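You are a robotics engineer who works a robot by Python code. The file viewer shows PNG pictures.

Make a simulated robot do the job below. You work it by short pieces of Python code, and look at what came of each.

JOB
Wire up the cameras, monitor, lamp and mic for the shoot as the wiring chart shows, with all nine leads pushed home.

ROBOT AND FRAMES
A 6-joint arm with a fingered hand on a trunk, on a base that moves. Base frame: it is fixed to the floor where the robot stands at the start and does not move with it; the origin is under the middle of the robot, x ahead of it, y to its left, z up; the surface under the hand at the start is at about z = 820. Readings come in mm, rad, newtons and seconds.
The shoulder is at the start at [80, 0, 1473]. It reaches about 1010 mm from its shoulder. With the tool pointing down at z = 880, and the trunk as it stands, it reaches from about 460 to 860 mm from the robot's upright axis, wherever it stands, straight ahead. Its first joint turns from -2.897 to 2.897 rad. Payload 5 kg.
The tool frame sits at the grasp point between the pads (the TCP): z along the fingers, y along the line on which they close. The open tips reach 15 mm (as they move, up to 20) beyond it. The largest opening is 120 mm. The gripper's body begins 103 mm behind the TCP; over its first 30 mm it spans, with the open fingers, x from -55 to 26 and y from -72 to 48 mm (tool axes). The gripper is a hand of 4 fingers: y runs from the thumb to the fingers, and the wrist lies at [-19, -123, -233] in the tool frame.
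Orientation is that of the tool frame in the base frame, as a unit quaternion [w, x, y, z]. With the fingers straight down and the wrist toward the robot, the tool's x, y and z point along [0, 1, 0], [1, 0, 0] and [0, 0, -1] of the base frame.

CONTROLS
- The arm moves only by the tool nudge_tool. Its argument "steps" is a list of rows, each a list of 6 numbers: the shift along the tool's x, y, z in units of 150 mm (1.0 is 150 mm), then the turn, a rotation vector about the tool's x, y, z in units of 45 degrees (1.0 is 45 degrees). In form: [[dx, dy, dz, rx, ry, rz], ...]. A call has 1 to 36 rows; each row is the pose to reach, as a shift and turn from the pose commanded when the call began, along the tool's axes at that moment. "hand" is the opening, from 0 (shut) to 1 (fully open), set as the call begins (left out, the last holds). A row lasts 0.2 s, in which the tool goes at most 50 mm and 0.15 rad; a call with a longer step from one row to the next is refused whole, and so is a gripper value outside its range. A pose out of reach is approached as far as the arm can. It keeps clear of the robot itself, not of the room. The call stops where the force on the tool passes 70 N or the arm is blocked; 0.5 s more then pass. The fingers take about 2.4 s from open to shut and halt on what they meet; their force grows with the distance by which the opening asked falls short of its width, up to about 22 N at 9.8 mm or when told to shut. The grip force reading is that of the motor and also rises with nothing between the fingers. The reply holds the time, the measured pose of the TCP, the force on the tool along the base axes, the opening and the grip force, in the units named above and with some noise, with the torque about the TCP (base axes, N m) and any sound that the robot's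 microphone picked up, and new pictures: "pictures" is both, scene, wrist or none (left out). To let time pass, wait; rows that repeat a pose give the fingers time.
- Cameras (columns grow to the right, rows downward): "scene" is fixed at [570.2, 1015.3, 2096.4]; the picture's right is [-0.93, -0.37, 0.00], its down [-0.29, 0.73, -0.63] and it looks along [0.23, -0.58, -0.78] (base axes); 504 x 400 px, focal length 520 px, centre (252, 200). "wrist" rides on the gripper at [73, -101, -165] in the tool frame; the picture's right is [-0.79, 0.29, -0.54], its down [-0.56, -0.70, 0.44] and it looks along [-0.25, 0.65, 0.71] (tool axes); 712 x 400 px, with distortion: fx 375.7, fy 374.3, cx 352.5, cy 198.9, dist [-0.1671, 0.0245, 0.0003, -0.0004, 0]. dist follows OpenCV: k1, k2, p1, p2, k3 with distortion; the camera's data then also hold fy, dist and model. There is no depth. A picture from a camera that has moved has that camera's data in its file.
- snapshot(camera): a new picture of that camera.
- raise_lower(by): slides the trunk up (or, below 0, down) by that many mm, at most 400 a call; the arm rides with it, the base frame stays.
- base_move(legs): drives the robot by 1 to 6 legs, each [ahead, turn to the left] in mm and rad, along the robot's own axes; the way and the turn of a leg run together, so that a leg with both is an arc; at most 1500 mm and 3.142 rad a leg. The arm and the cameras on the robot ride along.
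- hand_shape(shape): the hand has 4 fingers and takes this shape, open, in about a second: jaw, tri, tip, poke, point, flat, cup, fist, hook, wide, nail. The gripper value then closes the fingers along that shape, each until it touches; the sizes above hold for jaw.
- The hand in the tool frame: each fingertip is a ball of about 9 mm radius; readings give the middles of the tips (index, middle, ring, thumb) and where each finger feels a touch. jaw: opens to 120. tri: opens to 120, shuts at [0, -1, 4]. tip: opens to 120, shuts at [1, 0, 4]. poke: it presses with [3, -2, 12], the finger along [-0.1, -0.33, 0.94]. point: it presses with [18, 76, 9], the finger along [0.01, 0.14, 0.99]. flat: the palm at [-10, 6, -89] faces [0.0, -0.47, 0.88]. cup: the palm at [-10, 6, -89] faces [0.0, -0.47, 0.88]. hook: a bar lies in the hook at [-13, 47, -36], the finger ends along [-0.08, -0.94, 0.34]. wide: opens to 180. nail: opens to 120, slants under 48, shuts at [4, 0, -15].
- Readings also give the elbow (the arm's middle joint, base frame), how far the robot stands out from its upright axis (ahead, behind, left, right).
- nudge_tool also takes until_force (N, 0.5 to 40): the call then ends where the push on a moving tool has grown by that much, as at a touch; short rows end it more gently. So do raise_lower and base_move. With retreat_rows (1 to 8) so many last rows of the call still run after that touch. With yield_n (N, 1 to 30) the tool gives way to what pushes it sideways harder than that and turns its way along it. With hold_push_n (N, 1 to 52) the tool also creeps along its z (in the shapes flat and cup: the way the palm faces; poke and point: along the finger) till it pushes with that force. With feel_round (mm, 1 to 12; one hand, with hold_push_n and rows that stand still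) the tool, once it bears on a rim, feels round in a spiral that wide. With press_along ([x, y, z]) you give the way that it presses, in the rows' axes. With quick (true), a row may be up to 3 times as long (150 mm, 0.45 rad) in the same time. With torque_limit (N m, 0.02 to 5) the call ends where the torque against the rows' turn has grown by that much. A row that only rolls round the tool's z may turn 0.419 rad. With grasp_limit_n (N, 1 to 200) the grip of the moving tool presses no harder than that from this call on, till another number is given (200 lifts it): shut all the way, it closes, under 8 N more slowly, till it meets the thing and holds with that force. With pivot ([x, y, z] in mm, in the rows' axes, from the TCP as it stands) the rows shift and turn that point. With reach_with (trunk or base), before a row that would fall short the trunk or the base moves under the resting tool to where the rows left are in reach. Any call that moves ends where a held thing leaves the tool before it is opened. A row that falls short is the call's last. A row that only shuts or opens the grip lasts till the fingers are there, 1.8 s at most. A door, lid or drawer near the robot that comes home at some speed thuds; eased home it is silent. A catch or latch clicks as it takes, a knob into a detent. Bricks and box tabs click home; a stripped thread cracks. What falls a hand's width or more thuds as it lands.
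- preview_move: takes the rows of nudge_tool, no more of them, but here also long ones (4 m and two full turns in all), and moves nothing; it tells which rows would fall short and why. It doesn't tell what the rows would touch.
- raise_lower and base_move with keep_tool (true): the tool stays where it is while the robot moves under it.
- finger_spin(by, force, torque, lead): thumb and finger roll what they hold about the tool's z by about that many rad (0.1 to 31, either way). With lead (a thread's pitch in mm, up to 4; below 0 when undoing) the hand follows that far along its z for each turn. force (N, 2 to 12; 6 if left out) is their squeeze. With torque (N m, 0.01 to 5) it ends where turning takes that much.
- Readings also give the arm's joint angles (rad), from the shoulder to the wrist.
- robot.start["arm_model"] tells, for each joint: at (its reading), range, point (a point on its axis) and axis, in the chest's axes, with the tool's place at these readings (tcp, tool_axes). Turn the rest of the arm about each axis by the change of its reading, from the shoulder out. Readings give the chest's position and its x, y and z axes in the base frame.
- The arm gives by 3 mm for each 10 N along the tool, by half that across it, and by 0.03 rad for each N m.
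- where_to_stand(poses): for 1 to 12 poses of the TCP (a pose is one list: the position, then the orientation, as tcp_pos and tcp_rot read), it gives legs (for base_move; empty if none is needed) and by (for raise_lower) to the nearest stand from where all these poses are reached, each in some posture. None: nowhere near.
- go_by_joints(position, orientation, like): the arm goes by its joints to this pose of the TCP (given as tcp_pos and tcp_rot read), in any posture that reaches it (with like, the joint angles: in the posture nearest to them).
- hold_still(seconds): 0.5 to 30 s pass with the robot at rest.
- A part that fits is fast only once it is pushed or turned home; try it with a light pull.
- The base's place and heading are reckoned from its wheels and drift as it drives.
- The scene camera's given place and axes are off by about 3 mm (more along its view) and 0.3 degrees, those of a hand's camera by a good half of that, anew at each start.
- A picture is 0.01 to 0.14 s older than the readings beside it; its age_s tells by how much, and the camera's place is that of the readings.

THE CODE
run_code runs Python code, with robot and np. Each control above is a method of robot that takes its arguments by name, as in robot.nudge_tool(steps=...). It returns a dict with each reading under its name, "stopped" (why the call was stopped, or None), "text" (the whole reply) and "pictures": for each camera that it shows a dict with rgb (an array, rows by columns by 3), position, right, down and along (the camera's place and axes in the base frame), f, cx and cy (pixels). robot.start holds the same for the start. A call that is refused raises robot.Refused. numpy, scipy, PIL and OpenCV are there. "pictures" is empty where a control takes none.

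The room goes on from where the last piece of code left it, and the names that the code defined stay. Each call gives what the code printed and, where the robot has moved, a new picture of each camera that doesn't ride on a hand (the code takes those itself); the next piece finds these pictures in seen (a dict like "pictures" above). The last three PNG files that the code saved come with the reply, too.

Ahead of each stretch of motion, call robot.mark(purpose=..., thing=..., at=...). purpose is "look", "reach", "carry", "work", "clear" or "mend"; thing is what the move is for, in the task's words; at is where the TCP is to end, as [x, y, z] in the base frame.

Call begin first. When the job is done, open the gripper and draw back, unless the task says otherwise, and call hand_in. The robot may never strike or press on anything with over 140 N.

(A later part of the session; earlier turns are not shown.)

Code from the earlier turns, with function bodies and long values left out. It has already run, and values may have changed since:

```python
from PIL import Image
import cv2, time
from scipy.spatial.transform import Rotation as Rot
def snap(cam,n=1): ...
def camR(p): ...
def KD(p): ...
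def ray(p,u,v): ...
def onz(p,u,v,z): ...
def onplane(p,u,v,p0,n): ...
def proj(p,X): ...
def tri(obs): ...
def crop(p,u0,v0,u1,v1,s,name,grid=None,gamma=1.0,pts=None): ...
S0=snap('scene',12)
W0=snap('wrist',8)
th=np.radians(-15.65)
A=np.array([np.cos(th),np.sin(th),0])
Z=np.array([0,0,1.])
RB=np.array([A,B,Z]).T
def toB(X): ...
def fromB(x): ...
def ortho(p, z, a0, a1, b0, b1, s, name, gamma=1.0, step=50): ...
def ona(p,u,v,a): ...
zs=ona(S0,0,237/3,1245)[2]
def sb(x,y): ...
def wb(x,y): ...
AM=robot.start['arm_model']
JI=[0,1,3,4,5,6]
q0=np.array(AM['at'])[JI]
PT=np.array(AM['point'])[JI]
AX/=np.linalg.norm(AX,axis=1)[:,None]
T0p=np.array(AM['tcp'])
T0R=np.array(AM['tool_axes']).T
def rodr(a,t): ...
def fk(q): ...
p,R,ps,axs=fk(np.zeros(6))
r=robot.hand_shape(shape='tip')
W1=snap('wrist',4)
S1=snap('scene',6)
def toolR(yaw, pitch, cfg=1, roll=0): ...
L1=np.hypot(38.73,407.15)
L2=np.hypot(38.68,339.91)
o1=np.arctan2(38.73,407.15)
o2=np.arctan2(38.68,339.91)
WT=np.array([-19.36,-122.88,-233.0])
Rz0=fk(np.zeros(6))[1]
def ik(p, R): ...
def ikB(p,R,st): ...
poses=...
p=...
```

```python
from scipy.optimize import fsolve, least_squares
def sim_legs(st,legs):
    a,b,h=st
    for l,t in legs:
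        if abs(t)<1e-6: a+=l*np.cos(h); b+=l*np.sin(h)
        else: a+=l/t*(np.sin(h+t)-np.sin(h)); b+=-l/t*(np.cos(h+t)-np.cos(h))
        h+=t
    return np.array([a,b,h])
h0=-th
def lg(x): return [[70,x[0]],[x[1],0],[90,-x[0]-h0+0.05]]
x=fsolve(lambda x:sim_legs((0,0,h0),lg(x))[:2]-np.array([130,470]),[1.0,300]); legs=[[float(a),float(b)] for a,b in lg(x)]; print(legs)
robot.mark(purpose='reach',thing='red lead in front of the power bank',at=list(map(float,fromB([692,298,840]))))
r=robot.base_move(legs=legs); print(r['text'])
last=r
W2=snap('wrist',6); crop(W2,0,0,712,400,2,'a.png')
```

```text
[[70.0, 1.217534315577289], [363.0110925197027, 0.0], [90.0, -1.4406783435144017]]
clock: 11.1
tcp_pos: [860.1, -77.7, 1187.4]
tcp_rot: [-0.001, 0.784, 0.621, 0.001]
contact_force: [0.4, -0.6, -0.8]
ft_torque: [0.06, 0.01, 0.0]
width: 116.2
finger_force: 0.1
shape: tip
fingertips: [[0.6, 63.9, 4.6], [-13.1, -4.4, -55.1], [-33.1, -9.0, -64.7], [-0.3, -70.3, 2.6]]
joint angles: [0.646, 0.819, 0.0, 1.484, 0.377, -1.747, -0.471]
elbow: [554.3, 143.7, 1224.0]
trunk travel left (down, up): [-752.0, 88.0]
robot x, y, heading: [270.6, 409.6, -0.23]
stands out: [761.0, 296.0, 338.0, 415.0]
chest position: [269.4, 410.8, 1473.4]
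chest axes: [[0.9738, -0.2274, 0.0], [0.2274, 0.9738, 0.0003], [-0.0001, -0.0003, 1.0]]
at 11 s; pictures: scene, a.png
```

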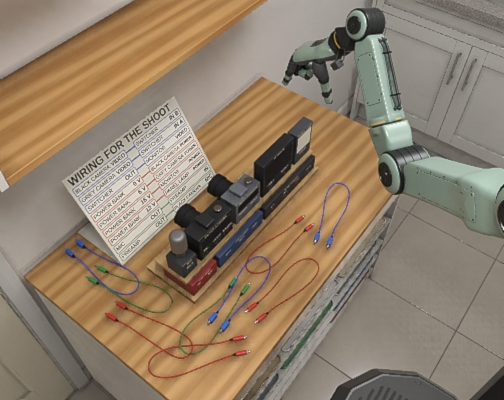

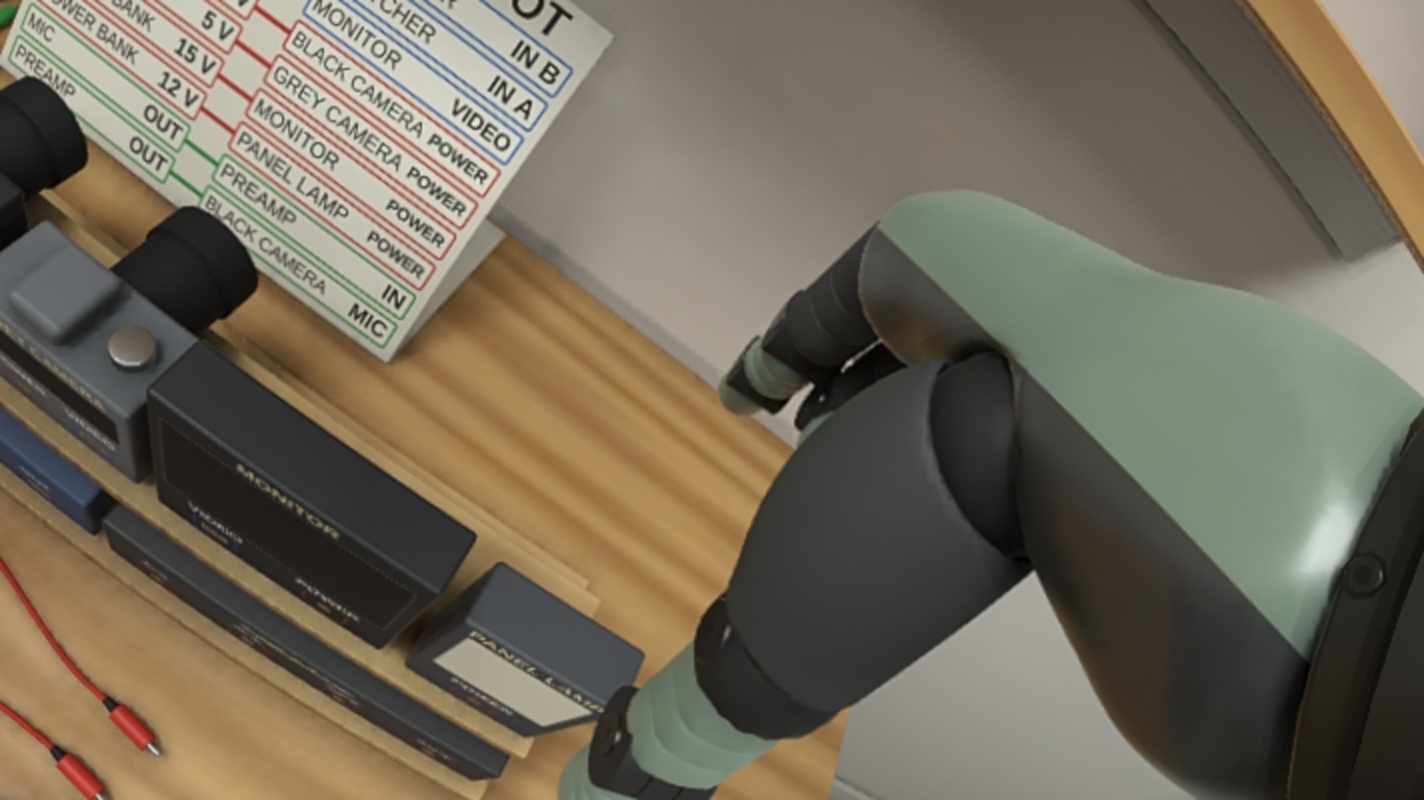

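```python
from scipy.spatial.transform import Slerp
from scipy.ndimage import gaussian_filter1d
def poseB(r=None):
    r=r or last
    w,x,y,z=r['tcp_rot']; return toB(r['tcp_pos']),RB.T@Rot.from_quat([x,y,z,w]).as_matrix()
def path(wps,v=42.,w=0.135,blend=12.,start=None,ease=2.0):
    p0,R0=start or poseB()
    P=[p0];Q=[Rot.from_matrix(R0)]
    for p,R in wps: P.append(np.array(p,float)); Q.append(Rot.from_matrix(R) if R is not None else Q[-1])
    dp=[P[0]];dq=[Q[0].as_quat()]
    for i in range(1,len(P)):
        rv=(Q[i-1].inv()*Q[i]).as_rotvec()
        n=max(1,int(np.ceil(max(np.linalg.norm(P[i]-P[i-1])/v,np.linalg.norm(rv)/w)*40)))
        for k in range(1,n+1):
            dp.append(P[i-1]+(P[i]-P[i-1])*k/n); q=(Q[i-1]*Rot.from_rotvec(rv*k/n)).as_quat()
            dq.append(q if q@dq[-1]>0 else -q)
    dp=np.array(dp);dq=np.array(dq); pad=int(blend*ease)
    dp=np.r_[[dp[0]]*pad,dp,[dp[-1]]*pad]; dq=np.r_[[dq[0]]*pad,dq,[dq[-1]]*pad]
    e=dp[-1].copy();eq=dq[-1].copy()
    dp=gaussian_filter1d(dp,blend,axis=0,mode='nearest'); dq=gaussian_filter1d(dq,blend,axis=0,mode='nearest')
    dp[-1]=e;dq[-1]=eq
    N=max(1,int(np.ceil((len(dp)-1)/40))); idx=np.round(np.arange(1,N+1)*(len(dp)-1)/N).astype(int)
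    return [(dp[i],Rot.from_quat(dq[i]).as_matrix()) for i in idx]
def rows_of(pts,start=None):
    p0,R0=start or poseB()
    return [list(map(float,np.r_[(p-p0)@R0/150,Rot.from_matrix(R0.T@R).as_rotvec()/(np.pi/4)])) for p,R in pts]
def show(r):
    p,R=poseB(r)
    print('t',r['clock'],'p',p.round(1),'F',toB(r['contact_force']).round(1),'w',r['width'],'gf',r['finger_force'],'stop',r['stopped'])
    known=('clock','tcp_','contact_force','ft_t','width','finger_force','shape','fingertips','joint','elbow','trunk','robot x','stands','chest')
    for l in r['text'].split('\n'):
        if not l.startswith(known): print('   |',l)
def run(pts,**kw):
    global last
    rows=rows_of(pts)
    r=robot.nudge_tool(steps=rows,**kw); last=r; show(r); return r
def move(wps,v=42.,w=0.135,blend=20.,**kw):
    return run(path(wps,v,w,blend),**kw)
def mark(purpose,thing,p): robot.mark(purpose=purpose,thing=thing,at=[float(x) for x in fromB(p)])
def stand():
    x,y,h=last['robot x, y, heading']; c=toB(last['chest position']); return (c[0],c[1],np.degrees(h-th),c[2])
def check(pts):
    q=np.array(last['joint angles'])[JI]; out=[]
    for p,R in pts:
        s_=ikB(p,R,stand())
        if not s_: out.append([np.nan]*6); continue
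        q=min(s_,key=lambda x:np.abs(x-q).sum()); out.append(q)
    out=np.array(out); print('n',len(pts),'qmin',np.nanmin(out,0).round(2),'qmax',np.nanmax(out,0).round(2),'nan',int(np.isnan(out[:,0]).sum()),'maxstep',np.nanmax(np.abs(np.diff(out,axis=0))).round(2) if len(pts)>1 else 0)
    return out
print(stand(),poseB())
pts=path([((670,310,925),toolR(-97,45,-1))],blend=20); check(pts)
print(robot.preview_move(steps=rows_of(pts))['text'])
mark('reach','red lead in front of the power bank',(670,310,925))
r=run(pts,hand=0.24); print(r['fingertips'],r['joint angles'])
W3=snap('wrist',6); crop(W3,0,0,712,400,2,'a.png',gamma=0.75)
```

```text
(np.float64(148.59516981431622), np.float64(468.2440341401634), np.float64(2.471970711991065), np.float64(1473.4)) (array([ 849.174,  157.201, 1187.4  ]), array([[-0.042,  0.999, -0.   ],
       [ 0.999,  0.042,  0.003],
       [ 0.003, -0.   , -1.   ]]))
n 11 qmin [ 0.03 -0.1   1.51 -0.76 -1.74 -0.51] qmax [ 0.63  0.8   2.    0.36 -1.18 -0.08] nan 0 maxstep 0.16
every row is in reach
fingertips at the last pose, as now bent (base frame): [[785.0, 89.0, 922.0], [735.0, 147.0, 973.0], [728.0, 141.0, 995.0], [662.0, 142.0, 924.0]]
t 13.7 p [668.3 309.4 925.2] F [-0.  -0.2 -0.9] w 27.0 gf 0.1 stop None
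[[1.5, 23.2, 4.6], [-10.6, -4.0, -55.1], [-32.0, -8.0, -64.6], [0.0, -24.2, 3.6]] [0.038, -0.106, 0.0, 1.902, -0.766, -1.173, -0.075]
at 14 s; pictures: scene, a.png
```

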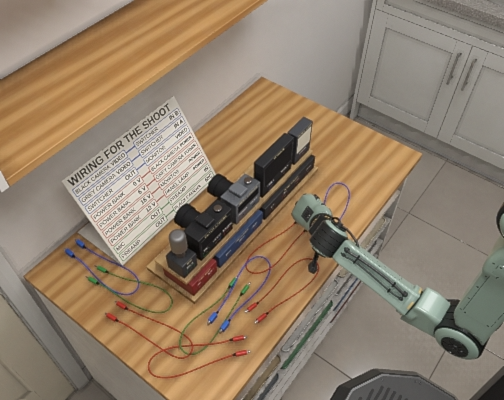

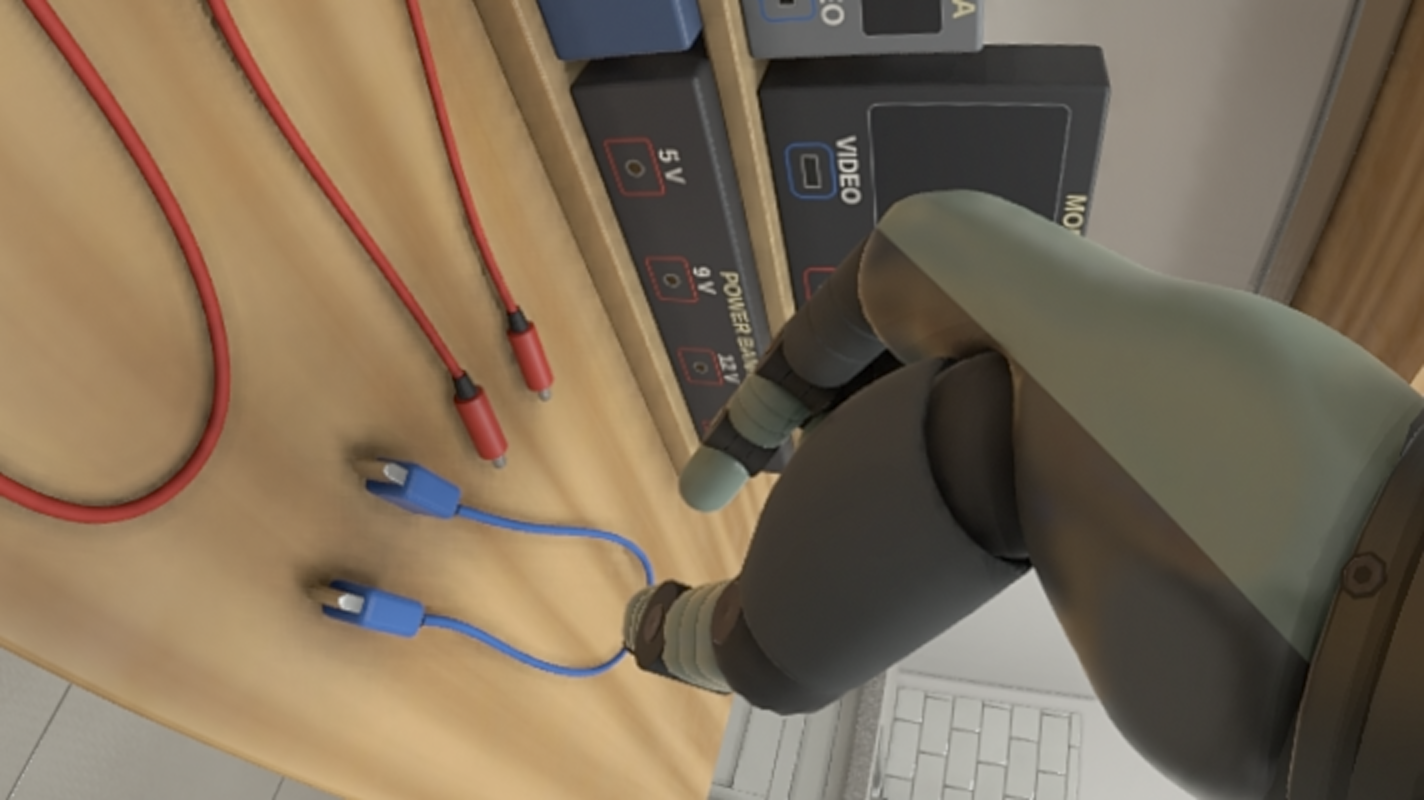

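```python
crop(W3,150,140,300,330,6,'a.png',grid=10,gamma=0.8)
crop(W3,270,0,440,240,5,'b.png',grid=10,gamma=0.6)
crop(W2,0,230,280,400,5,'c.png',grid=10,gamma=0.6)
```

```text
at 14 s; pictures: a.png, b.png, c.png
```

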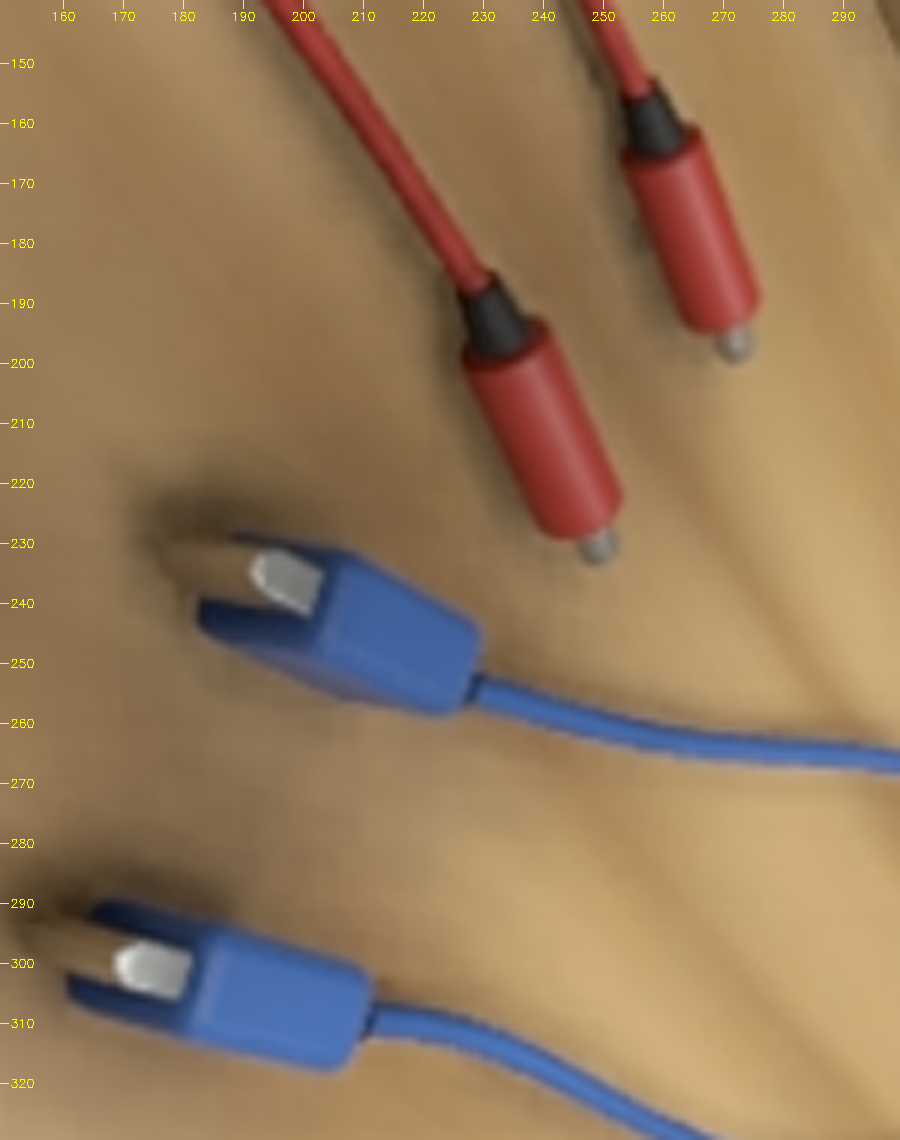

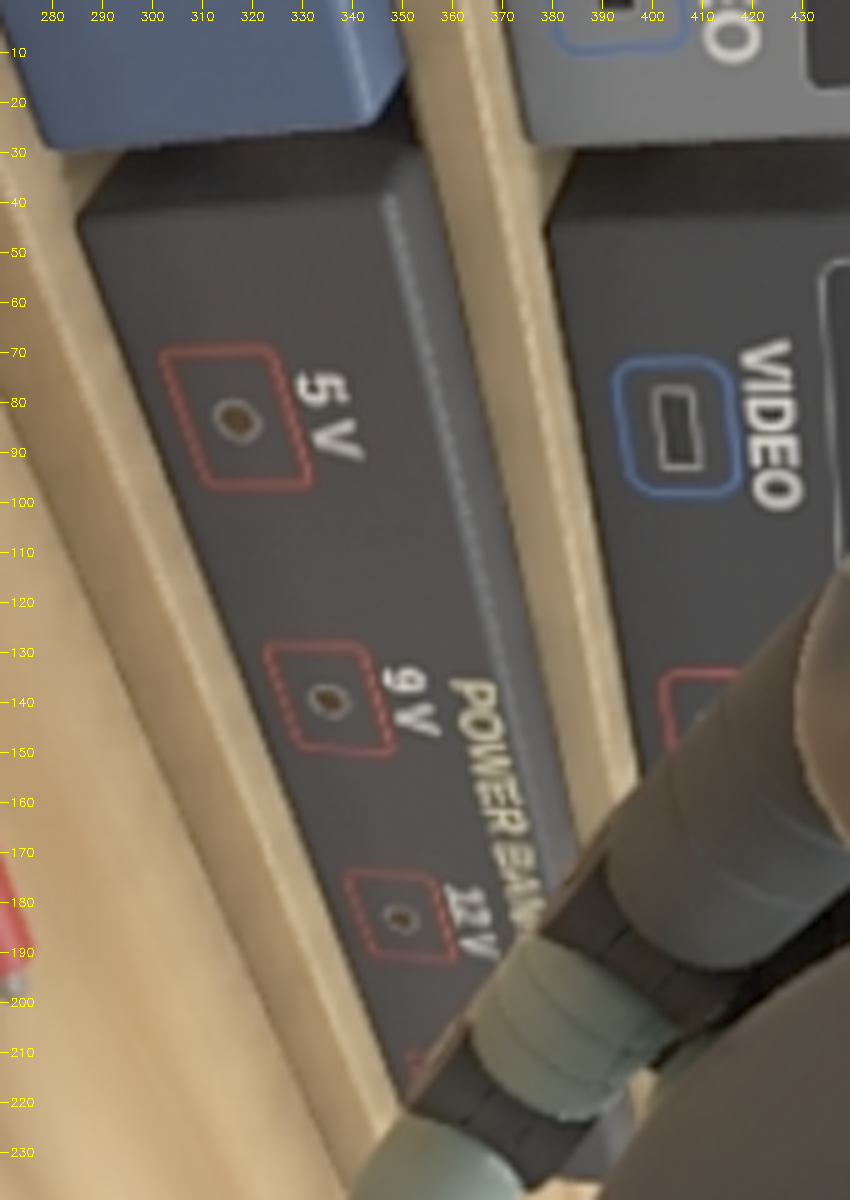

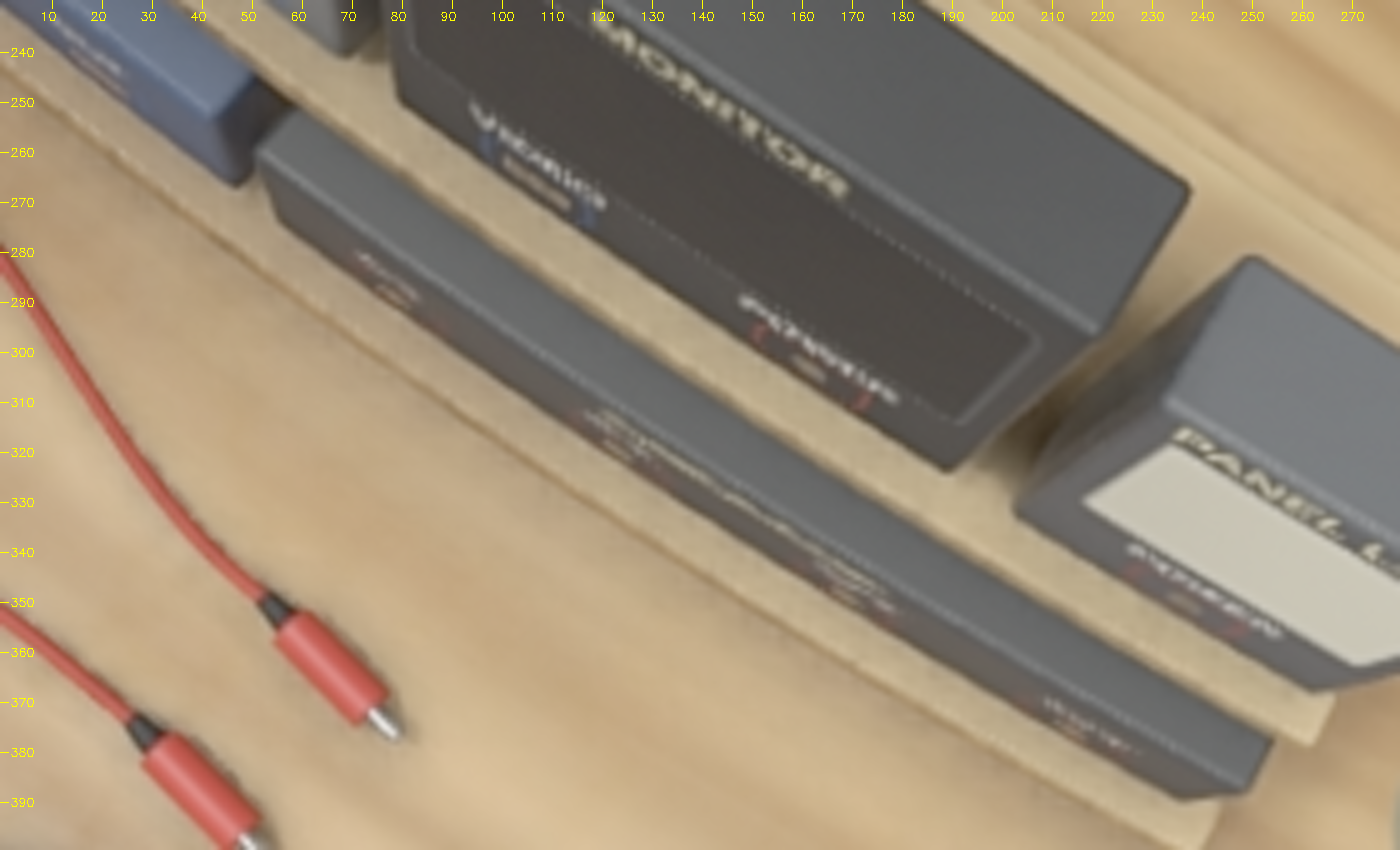

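```python
def virt(p,target,f,size,name=None,gamma=0.8,up=Z,pts=None,lines=None):
    # upright, undistorted, zoomed view of picture p toward a bench point
    o=np.array(p['position']); d=fromB(target)-o; d/=np.linalg.norm(d)
    rt=np.cross(d,fromB(up)); rt/=np.linalg.norm(rt); dn=np.cross(d,rt)
    W_,H_=size; u,v=np.meshgrid(np.arange(W_)-W_/2,np.arange(H_)-H_/2)
    X=o+100*(d+u.reshape(-1,1)/f*rt+v.reshape(-1,1)/f*dn)
    uv=proj(p,X).reshape(H_,W_,2).astype(np.float32)
    c=(X-o)@camR(p); uv[((c[:,2]<=0)|((c[:,0]**2+c[:,1]**2)>2.4*c[:,2]**2)).reshape(H_,W_)]=-10
    im=cv2.remap(p['f32'],uv[...,0],uv[...,1],cv2.INTER_CUBIC); im=(255*(np.clip(im,0,255)/255)**gamma).astype(np.uint8).copy()
    V=dict(position=o,right=rt,down=dn,along=d,f=f,cx=W_/2,cy=H_/2)
    if pts is not None:
        for x,y in proj(V,fromB(pts)): cv2.drawMarker(im,(int(round(x)),int(round(y))),(0,255,255),cv2.MARKER_CROSS,9,1)
    if lines is not None:
        for l in lines: cv2.polylines(im,[np.round(proj(V,fromB(l))*8).astype(np.int32)],False,(0,255,255),1,cv2.LINE_AA,3)
    V['rgb']=im
    if name: Image.fromarray(im).save(name)
    return V
a3=lambda x,y:(W3,150+x/6-.5,140+y/6-.5)
b3=lambda x,y:(W3,270+x/5-.5,0+y/5-.5)
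c2=lambda x,y:(W2,0+x/5-.5,230+y/5-.5)
for nm,o1_,o2_ in [('red rear tip',a3(736,348),c2(395,735)),('red rear relief',a3(640,92),c2(268,600)),('red front relief',a3(476,286),c2(137,722)),
  ('5V',b3(237,420),c2(393,297)),('9V',b3(329,701),c2(618,448)),('12V',b3(401,918),c2(841,597)),('mon video',b3(677,428),c2(537,182)),('pb bot fl',b3(78,226),c2(278,220)),('mon bot fl',b3(546,230),c2(398,98))]:
    X,e=tri([o1_,o2_]); print(nm,toB(X),e)
V=virt(W3,(640,312,835),3500,(1100,700),'a.png',gamma=0.7)
V=virt(S0,(640,300,835),9000,(900,700),'b.png',gamma=0.7)
```

```text
red rear tip [749.227 267.002 823.959] [0.62, 0.62]
red rear relief [758.217 309.294 823.319] [0.39, 0.39]
red front relief [718.954 316.928 822.851] [0.37, 0.37]
5V [828.209 324.401 855.028] [0.38, 0.38]
9V [828.694 260.681 855.065] [0.08, 0.08]
12V [827.795 197.681 855.56 ] [0.43, 0.43]
mon video [853.493 303.499 921.811] [0.53, 0.53]
pb bot fl [829.581 361.328 838.132] [0.24, 0.24]
mon bot fl [854.64  341.714 904.821] [0.21, 0.21]
at 14 s; pictures: a.png, b.png
```

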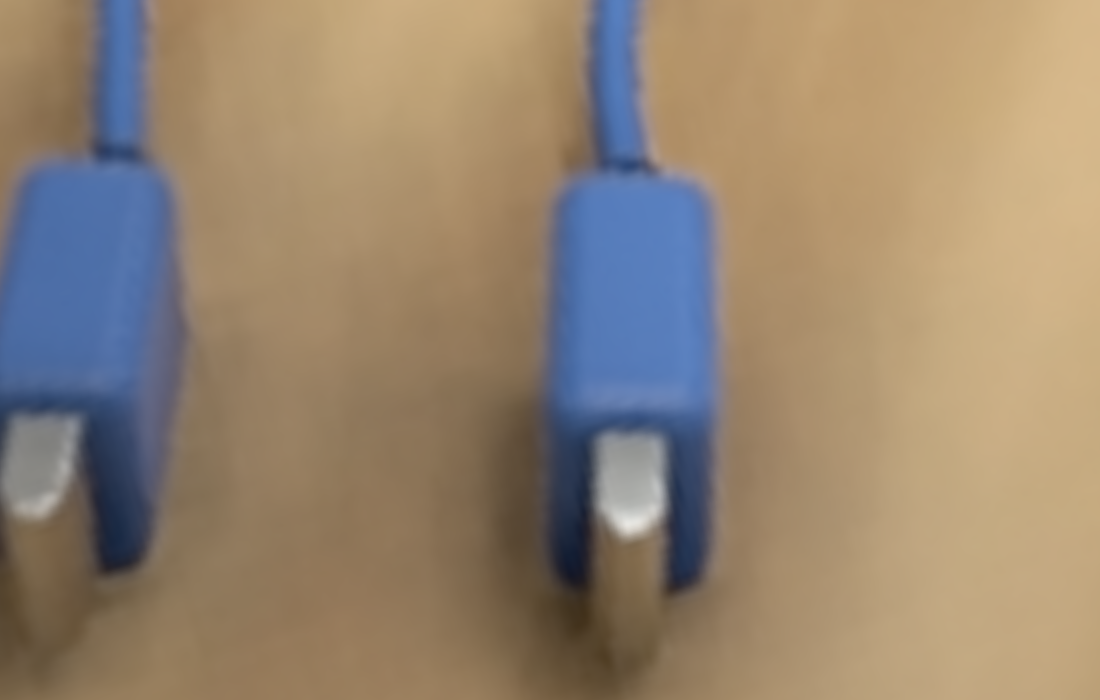

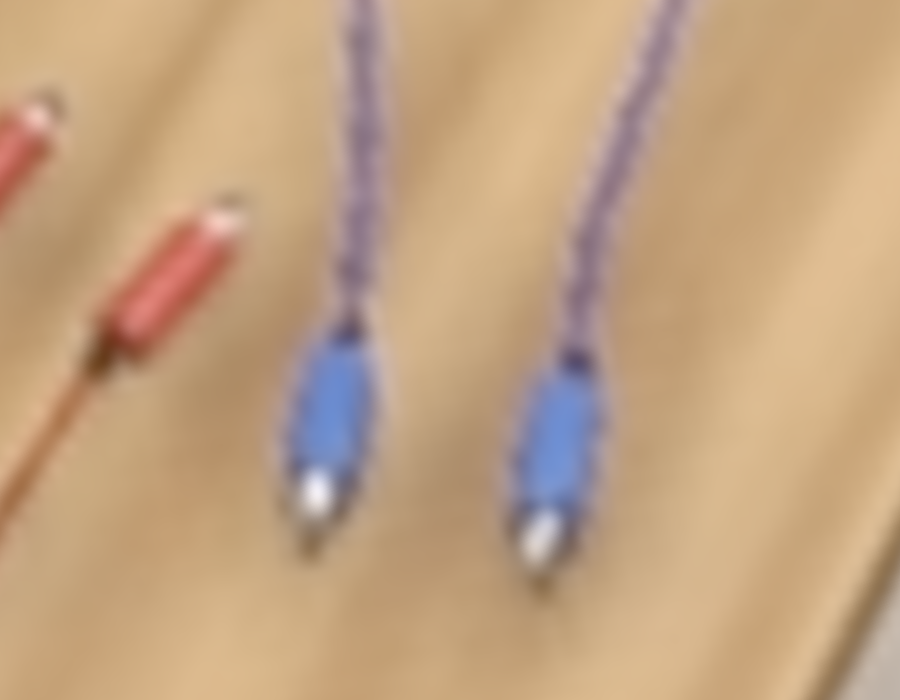

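```python
from scipy.ndimage import map_coordinates
from scipy.spatial import ConvexHull
def dirv(yaw,el):
    y,e=np.radians(yaw),np.radians(el); return np.array([np.cos(y)*np.cos(e),np.sin(y)*np.cos(e),np.sin(e)])
def frame(yaw,el,roll=0):
    d=dirv(yaw,el); l=np.cross(Z,d); l/=np.linalg.norm(l); return rodr(d,np.radians(roll))@np.array([d,l,np.cross(d,l)]).T
def cylpts(prof,n=48):
    t=np.arange(n)*2*np.pi/n
    return np.concatenate([np.c_[np.full(n,s),r*np.cos(t),r*np.sin(t)] for s,r in prof])
def projB(p,X): return proj(p,fromB(X))
def hull_samples(p,X,step=1.0):
    uv=projB(p,X); h=ConvexHull(uv).vertices; out=[]
    carry=0
    for i,j in zip(h,np.roll(h,-1)):
        e=uv[j]-uv[i]; L=np.linalg.norm(e); n=np.array([e[1],-e[0]])/L
        s=carry
        while s<L: out.append((i,j,s/L,n[0],n[1])); s+=step
        carry=s-L
    o=np.array(out); return o[:,0].astype(int),o[:,1].astype(int),o[:,2],o[:,3:]
def feat(p,col):
    im=p['f32']; R,G,B_=im[...,0],im[...,1],im[...,2]; s=R+G+B_+30
    if col=='red': return (R-2*G+B_)/s
    if col=='green': return (2*G-R-B_)/s*1.0
    if col=='blue': return (B_-R)/s
def edges(p,F,uv,n,rng=4.):
    ts=np.arange(-rng-2,rng+2.01,0.25)
    U=uv[:,None,:]+ts[None,:,None]*n[:,None,:]
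    f=map_coordinates(F,[U[...,1],U[...,0]],order=1,mode='nearest')
    g=-gaussian_filter1d(f,2.0,axis=1,order=1)*4
    m=np.abs(ts)<=rng; gi=np.where(m[None],g,-1); k=gi.argmax(1); off=[]
    for i,kk in enumerate(k):
        sl=slice(max(0,kk-6),kk+7); w=np.clip(g[i,sl]-0.3*g[i,kk],0,None)+1e-9; off.append((w*ts[sl]).sum()/w.sum())
    return np.array(off),gi.max(1)
def drawhull(p,parts,u0,v0,s,im):
    for X in parts:
        uv=projB(p,X); h=uv[ConvexHull(uv).vertices]
        cv2.polylines(im,[np.round(((h-[u0,v0]+.5)*s-.5)*8).astype(np.int32)],True,(0,255,255),1,cv2.LINE_AA,3)
def overlay(p,parts,name=None,half=45,s=7,gamma=0.7,pts=None,c=None):
    c=projB(p,np.concatenate(parts)).mean(0) if c is None else c
    u0=int(np.clip(c[0]-half,0,712-2*half));v0=int(np.clip(c[1]-half,0,400-2*half))
    im=crop(p,u0,v0,u0+2*half,v0+2*half,s,None,gamma=gamma,grid=10,pts=None if pts is None else projB(p,pts)); drawhull(p,parts,u0,v0,s,im)
    if name: Image.fromarray(im).save(name)
    return im
def body_red(L,r): return cylpts([(-L,r-.7),(-L+.7,r),(-.7,r),(0,r-.7)])
def fit_multi(obs,x0,model,col,prior=None,rngs=(5,3,2,1.5),thr=0.03,mask=None):
    x=np.array(x0,float); Fs=[feat(p,col) for p in obs]
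    for rng in rngs:
        D=[]
        for p,F in zip(obs,Fs):
            X=model(x); i,j,t,n=hull_samples(p,X); uv=projB(p,X[i]*(1-t[:,None])+X[j]*t[:,None])
            off,g=edges(p,F,uv,n,rng); ok=(g>thr)&(uv[:,0]>2)&(uv[:,0]<709)&(uv[:,1]>2)&(uv[:,1]<397)
            if mask is not None: ok&=mask(p,uv+n*off[:,None],n)
            D.append((p,i[ok],j[ok],t[ok],n[ok],(uv+n*off[:,None])[ok]))
        def res(x):
            X=model(x); r=[((projB(p,X[i]*(1-t[:,None])+X[j]*t[:,None])-e)*n).sum(1) for p,i,j,t,n,e in D if len(i)]
            if prior: r.append(prior(x))
            return np.concatenate(r)
        s=least_squares(res,x,loss='soft_l1',f_scale=0.3); x=s.x
    return x,float(np.median(np.abs(s.fun))),D
def place(P,x): return P@frame(x[3],x[4],x[5] if len(x)>5 else 0).T+x[:3]
ims=[]
for x0 in [(751.3,277,823.5,-102,0,26,6),(711.5,284,823.5,-102,0,26,6)]:
    m=lambda x:place(body_red(x[5],x[6]),x[:5])
    x,e,D=fit_multi([W2,W3],x0,m,'red'); print(x,e)
    parts=[m(x),place(cylpts([(0,2.75),(9,2.75),(10,1.9)]),x[:5]),place(cylpts([(-x[5],3.8),(-x[5]-7,2.5)]),x[:5])]
    ims.append(np.concatenate([overlay(W2,parts,half=32,s=9),overlay(W3,parts,half=32,s=9)],1))
Image.fromarray(np.concatenate(ims,0)).save('a.png')
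p,R=poseB()
tips=[p+R@np.array(t)+9*Rot.random(300,random_state=1).apply([1,0,0]) for t in (last['fingertips'][0],last['fingertips'][3])]
overlay(W3,tips,'b.png',half=70,s=6);
```

```text
[ 750.813  274.445  824.439 -100.892    0.241   27.804    5.581] 0.0875132330813188
[ 711.533  282.026  824.286 -101.034    0.443   28.16     5.609] 0.0854784028902969
at 14 s; pictures: a.png, b.png
```

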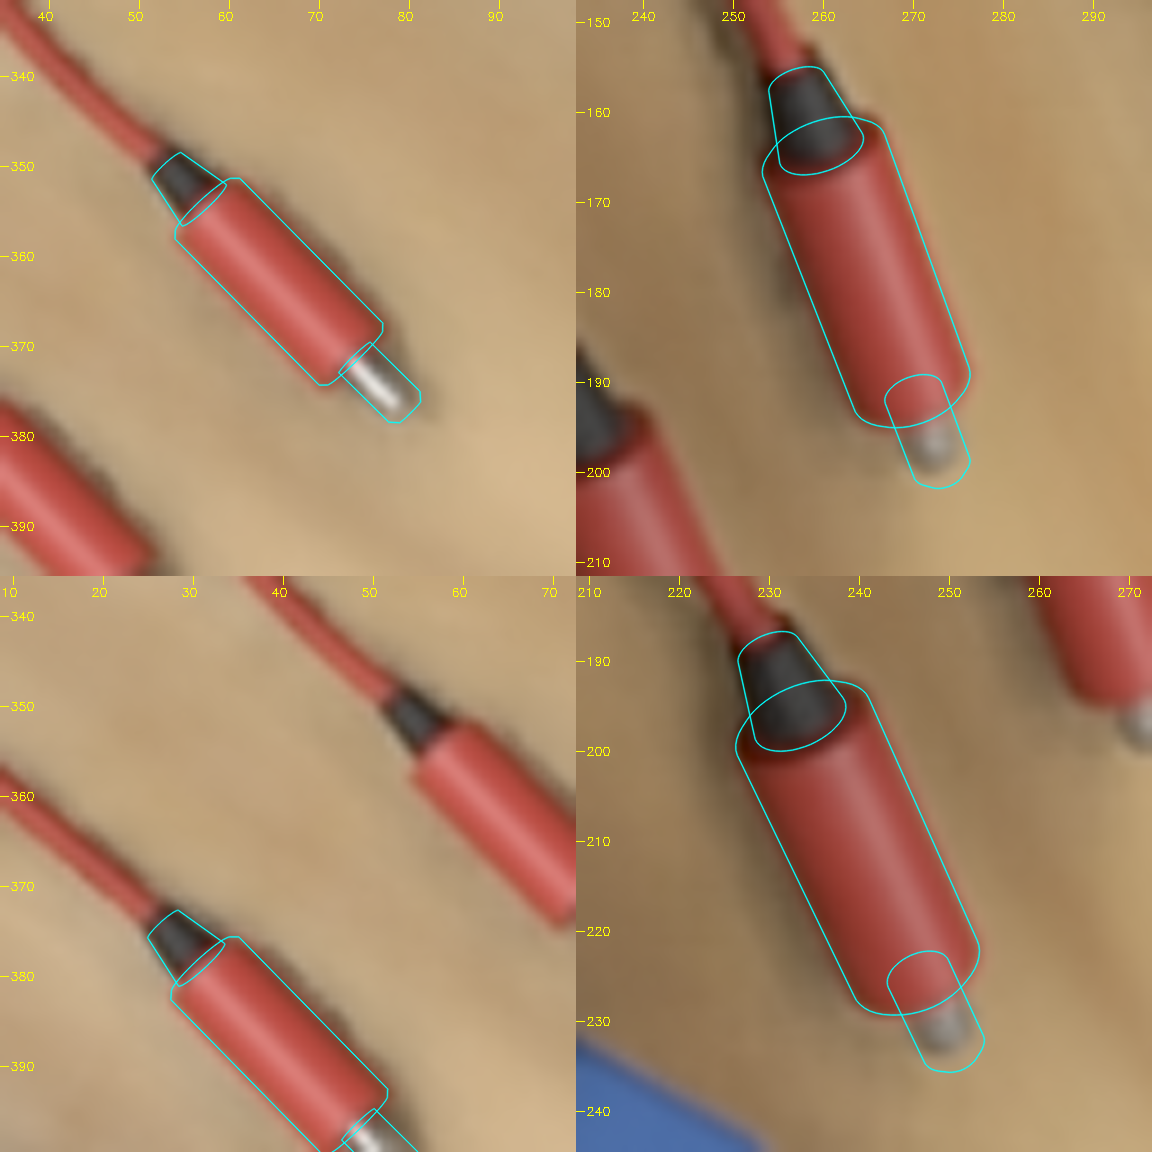

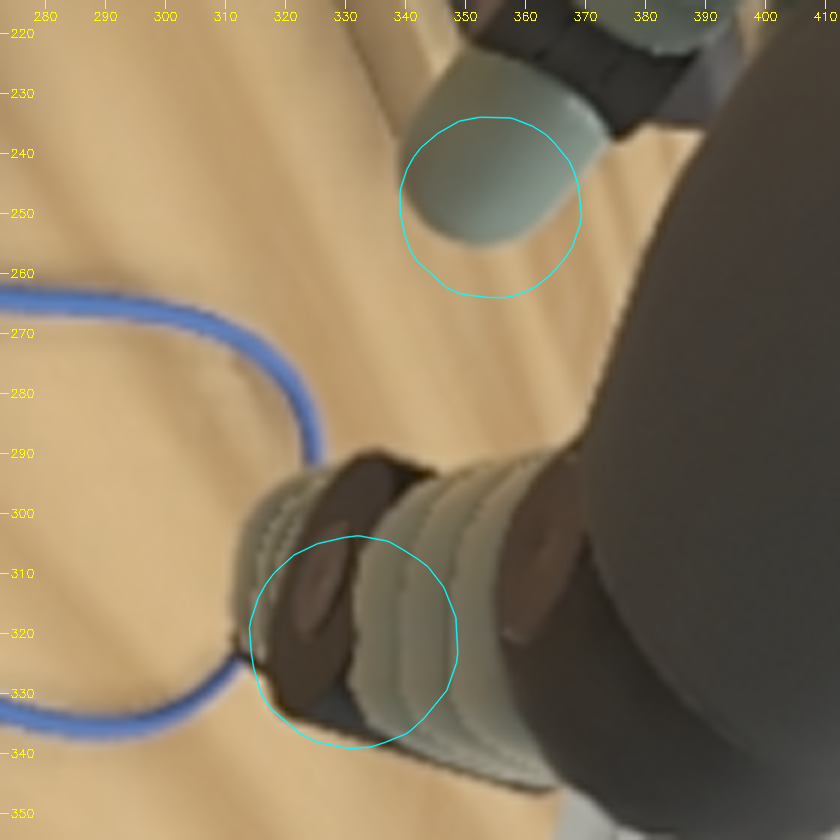

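```python
CT=np.array([73,-101,-165.])
def toolcam(p,r):
    w,x,y,z=r['tcp_rot']; R=Rot.from_quat([x,y,z,w]).as_matrix()
    return R.T@(np.array(p['position'])-np.array(r['tcp_pos'])),R.T@camR(p)
print(toolcam(W3,last)); print(toolcam(W0,robot.start))
SPH=Rot.random(400,random_state=1).apply([1,0,0])
def tipsB(r,idx=(0,3),rad=9):
    p,R=poseB(r); return [p+R@np.array(r['fingertips'][i])+rad*SPH for i in idx]
i1=overlay(W0,tipsB(robot.start,(0,1,2)),half=50,s=6)
i2=overlay(W0,tipsB(robot.start,(3,)),half=50,s=6)
r1=dict(robot.start); r1['fingertips']=[[0.6, 63.9, 4.6], [-11.9, -4.8, -49.6], [-33.3, -9.3, -62.8], [-0.3, -70.3, 2.6]]
i3=overlay(W1,tipsB(r1,(0,)),half=50,s=6)
Image.fromarray(np.concatenate([i1,i2,i3],1)).save('a.png')
```

```text
(array([  74.266, -101.052, -165.577]), array([[-0.791, -0.558, -0.251],
       [ 0.286, -0.699,  0.655],
       [-0.541,  0.446,  0.713]]))
(array([  72.959,  -99.703, -166.9  ]), array([[-0.79 , -0.56 , -0.251],
       [ 0.289, -0.7  ,  0.653],
       [-0.541,  0.443,  0.715]]))
at 14 s; pictures: a.png
```

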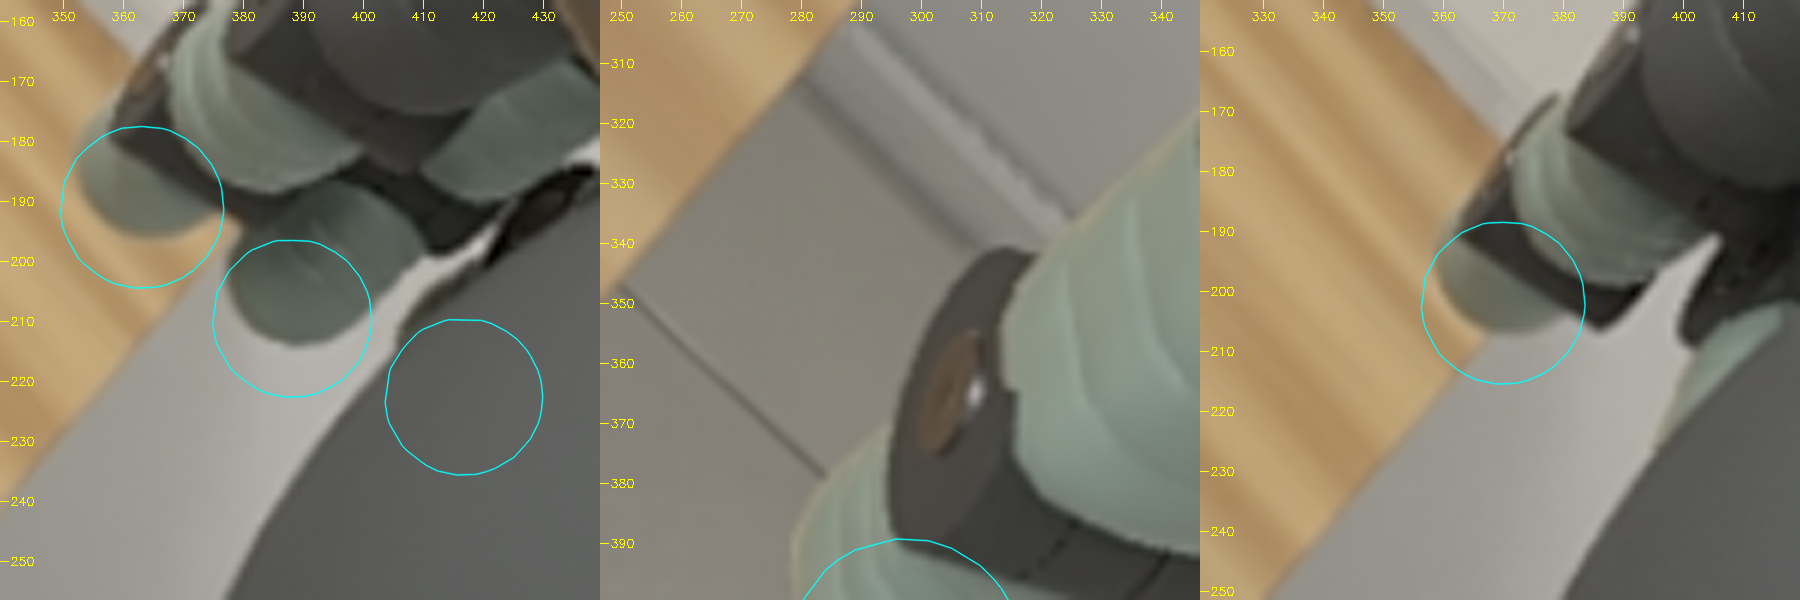

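```python
PIN=np.array([0.7,-0.4,4.2])
LOG=[('W2',W2),('W3',W3)]
def shot(tag,n=6):
    p=snap('wrist',n); p['r']=last; LOG.append((tag,p)); return p
W3['r']=last
def grasp_pose(x,back,pitch,cfg,zt):
    R=toolR(x[3],pitch,cfg); c=np.array(x[:3])-back*dirv(x[3],0); c[2]=zt
    return c-R@PIN,R
plug=np.array([750.8,274.4,824.4,-100.9,0])
g,Rg=grasp_pose(plug,16,40,-1,819+9.5)
mark('reach','red lead, first plug',g)
r=move([(g+[-15,8,50],Rg),(g+[0,0,22],Rg)],v=35,blend=15)
W4=shot('W4'); crop(W4,0,0,712,400,2,'a.png',gamma=0.75)
print(toolcam(W4,last),last['fingertips'])
overlay(W4,[place(body_red(28,5.55),plug)]+tipsB(last),'b.png',half=70,s=6);
```

```text
t 15.1 p [756.6 291.4 852. ] F [0.5 0.1 0.3] w 27.6 gf 0.0 stop None
(array([  72.361, -102.372, -163.849]), array([[-0.789, -0.56 , -0.252],
       [ 0.288, -0.699,  0.654],
       [-0.543,  0.444,  0.713]])) [[1.5, 23.2, 4.6], [-10.6, -4.0, -55.1], [-33.3, -8.1, -65.5], [0.0, -24.2, 3.6]]
at 15 s; pictures: scene, a.png, b.png
```

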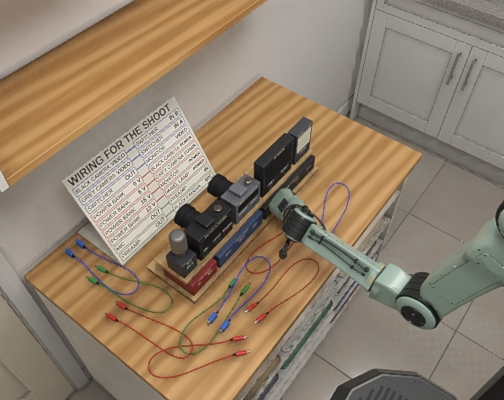

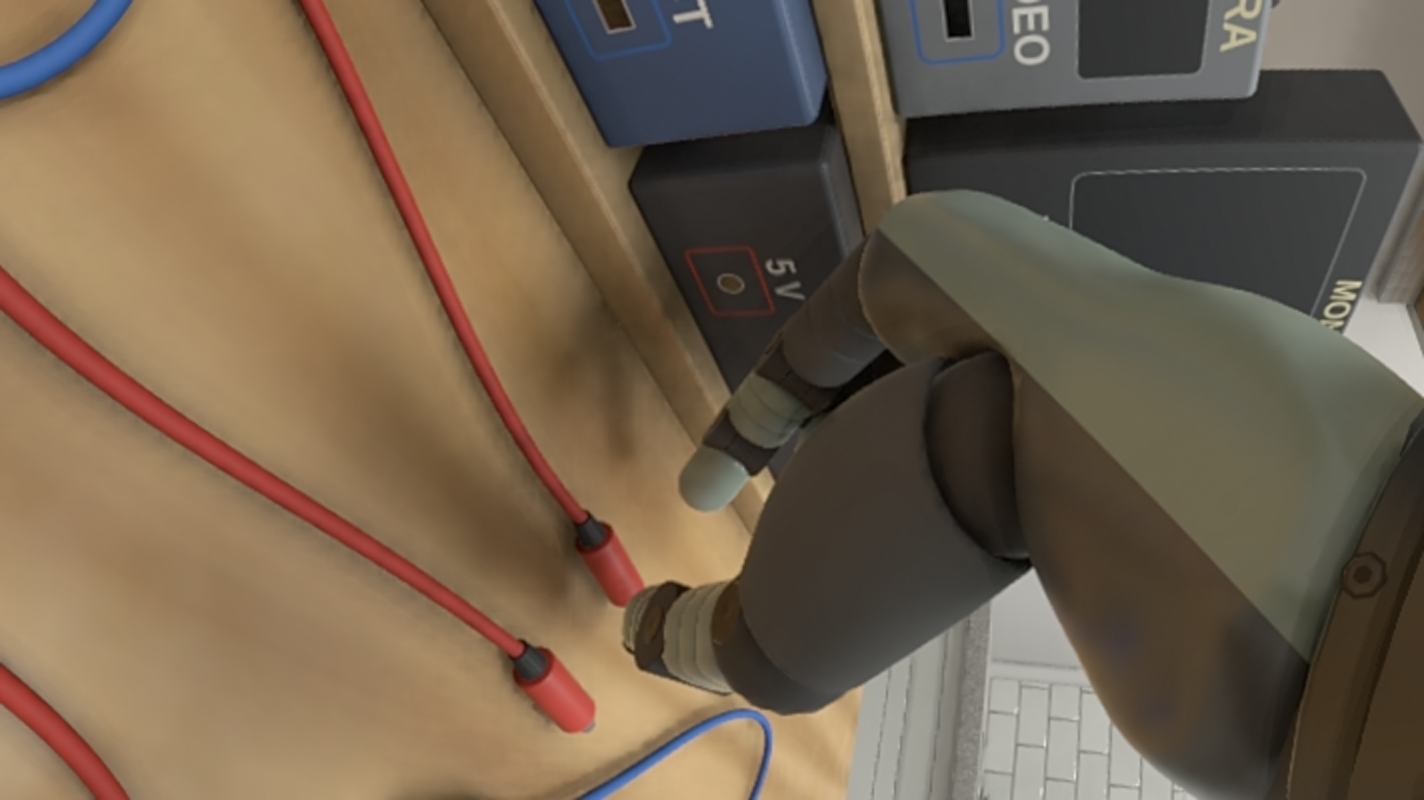

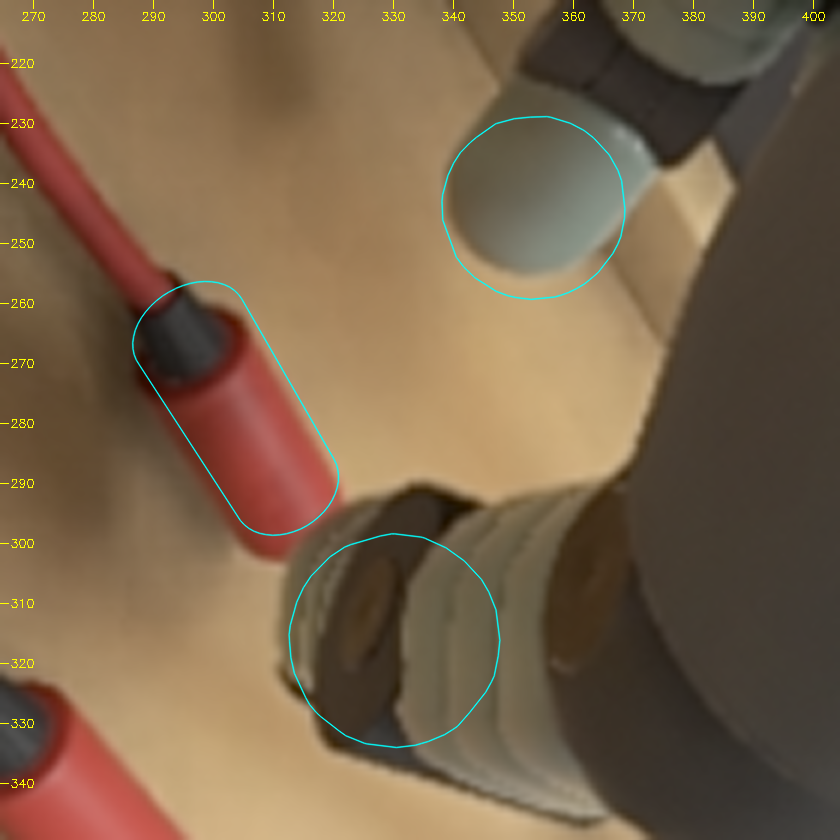

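```python
for i in range(6):
    r=robot.snapshot(camera='wrist'); p=r['pictures']['wrist']; print(p['position'],p['along'],p['right'],p['age_s'],r['taken'])
print(r['text']); print(last['tcp_pos'],last['tcp_rot'])
print(W4['position'])
print('target',g+[0,0,22],poseB()[0], Rot.from_matrix(Rg.T@poseB()[1]).as_rotvec())
def fkB(r):
    p,R,_,_=fk(np.array(r['joint angles'])[JI]); C=np.array(r['chest axes']).T
    return toB(C@p+np.array(r['chest position'])),RB.T@C@R
for r,W in [(robot.start,W0),(W3['r'],W3),(last,W4)]:
    pf,Rf=fkB(r); p,R=poseB(r); print('fk-tcp',pf-p,'cam in fk',Rf.T@(toB(W['position'])-pf),'cam err base',toB(W['position'])-(p+R@CT))
```

```text
[787.4 265.8 931.6] [ 0.294 -0.874 -0.386] [ 0.14  -0.36   0.922] 0.042 
[787.4 265.8 931.6] [ 0.294 -0.874 -0.386] [ 0.14  -0.36   0.922] 0.042 
[787.4 265.8 931.6] [ 0.294 -0.874 -0.386] [ 0.14  -0.36   0.922] 0.042 
[787.4 265.8 931.6] [ 0.294 -0.874 -0.386] [ 0.14  -0.36   0.922] 0.042 
[787.4 265.8 931.6] [ 0.294 -0.874 -0.386] [ 0.14  -0.36   0.922] 0.042 
[787.4 265.8 931.6] [ 0.294 -0.874 -0.386] [ 0.14  -0.36   0.922] 0.042 
taken
[807.2, 76.5, 852.0] [0.179, 0.8, 0.494, -0.289]
[787.4 265.8 931.6]
target [754.627 292.16  854.167] [756.638 291.414 852.   ] [-0.     0.004  0.001]
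fk-tcp [ 0.801 -1.095  1.859] cam in fk [  74.14  -100.082 -165.141] cam err base [1.26  0.309 1.9  ]
fk-tcp [-0.523 -0.225 -0.042] cam in fk [  74.754 -100.191 -165.896] cam err base [ 0.109  1.297 -0.494]
fk-tcp [-0.781 -0.615  1.505] cam in fk [  73.25  -101.396 -163.674] cam err base [-1.579 -0.944 -0.477]
at 15 s; pictures: none, as the robot has not moved
```

```python
r=robot.hold_still(seconds=0.5); print(r['text']); last=r; show(r)
p=robot.snapshot(camera='wrist')['pictures']['wrist']; print(p['position'],toolcam(p,r))
pf,Rf=fkB(r); print(pf-poseB()[0])
print([ (k,type(v).__name__) for k,v in r.items()])
```

```text
clock: 15.6
tcp_pos: [806.9, 76.6, 852.0]
tcp_rot: [0.181, 0.799, 0.495, -0.289]
contact_force: [-0.5, -0.3, 0.6]
mean force: [0.07, -0.13, -0.28]
ft_torque: [0.07, 0.01, -0.02]
width: 27.6
finger_force: 0.1
shape: tip
fingertips: [[1.5, 23.2, 4.6], [-10.6, -4.0, -55.1], [-33.3, -8.1, -65.5], [0.0, -24.2, 3.6]]
joint angles: [0.105, 0.127, 0.0, 1.466, -0.754, -1.023, 0.101]
elbow: [433.6, 365.8, 1074.3]
trunk travel left (down, up): [-752.0, 88.0]
robot x, y, heading: [270.6, 409.6, -0.23]
stands out: [662.0, 296.0, 338.0, 338.0]
chest position: [269.6, 411.2, 1473.4]
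chest axes: [[0.9741, -0.2262, -0.0001], [0.2262, 0.9741, 0.0], [0.0001, 0.0, 1.0]]
t 15.6 p [756.3 291.4 852. ] F [-0.4 -0.4  0.6] w 27.6 gf 0.1 stop None
   | mean force: [0.07, -0.13, -0.28]
[787.3 268.4 930.9] (array([  74.381, -102.523, -165.388]), array([[-0.79 , -0.56 , -0.25 ],
       [ 0.289, -0.699,  0.653],
       [-0.541,  0.444,  0.715]]))
[-1.523 -0.034  0.611]
[('stopped', 'NoneType'), ('text', 'str'), ('clock', 'float'), ('tcp_pos', 'list'), ('tcp_rot', 'list'), ('contact_force', 'list'), ('mean force', 'list'), ('ft_torque', 'list'), ('width', 'float'), ('finger_force', 'float'), ('shape', 'str'), ('fingertips', 'list'), ('joint angles', 'list'), ('elbow', 'list'), ('trunk travel left (down, up)', 'list'), ('robot x, y, heading', 'list'), ('stands out', 'list'), ('chest position', 'list'), ('chest axes', 'list'), ('pictures', 'dict')]
at 16 s; pictures: scene
```

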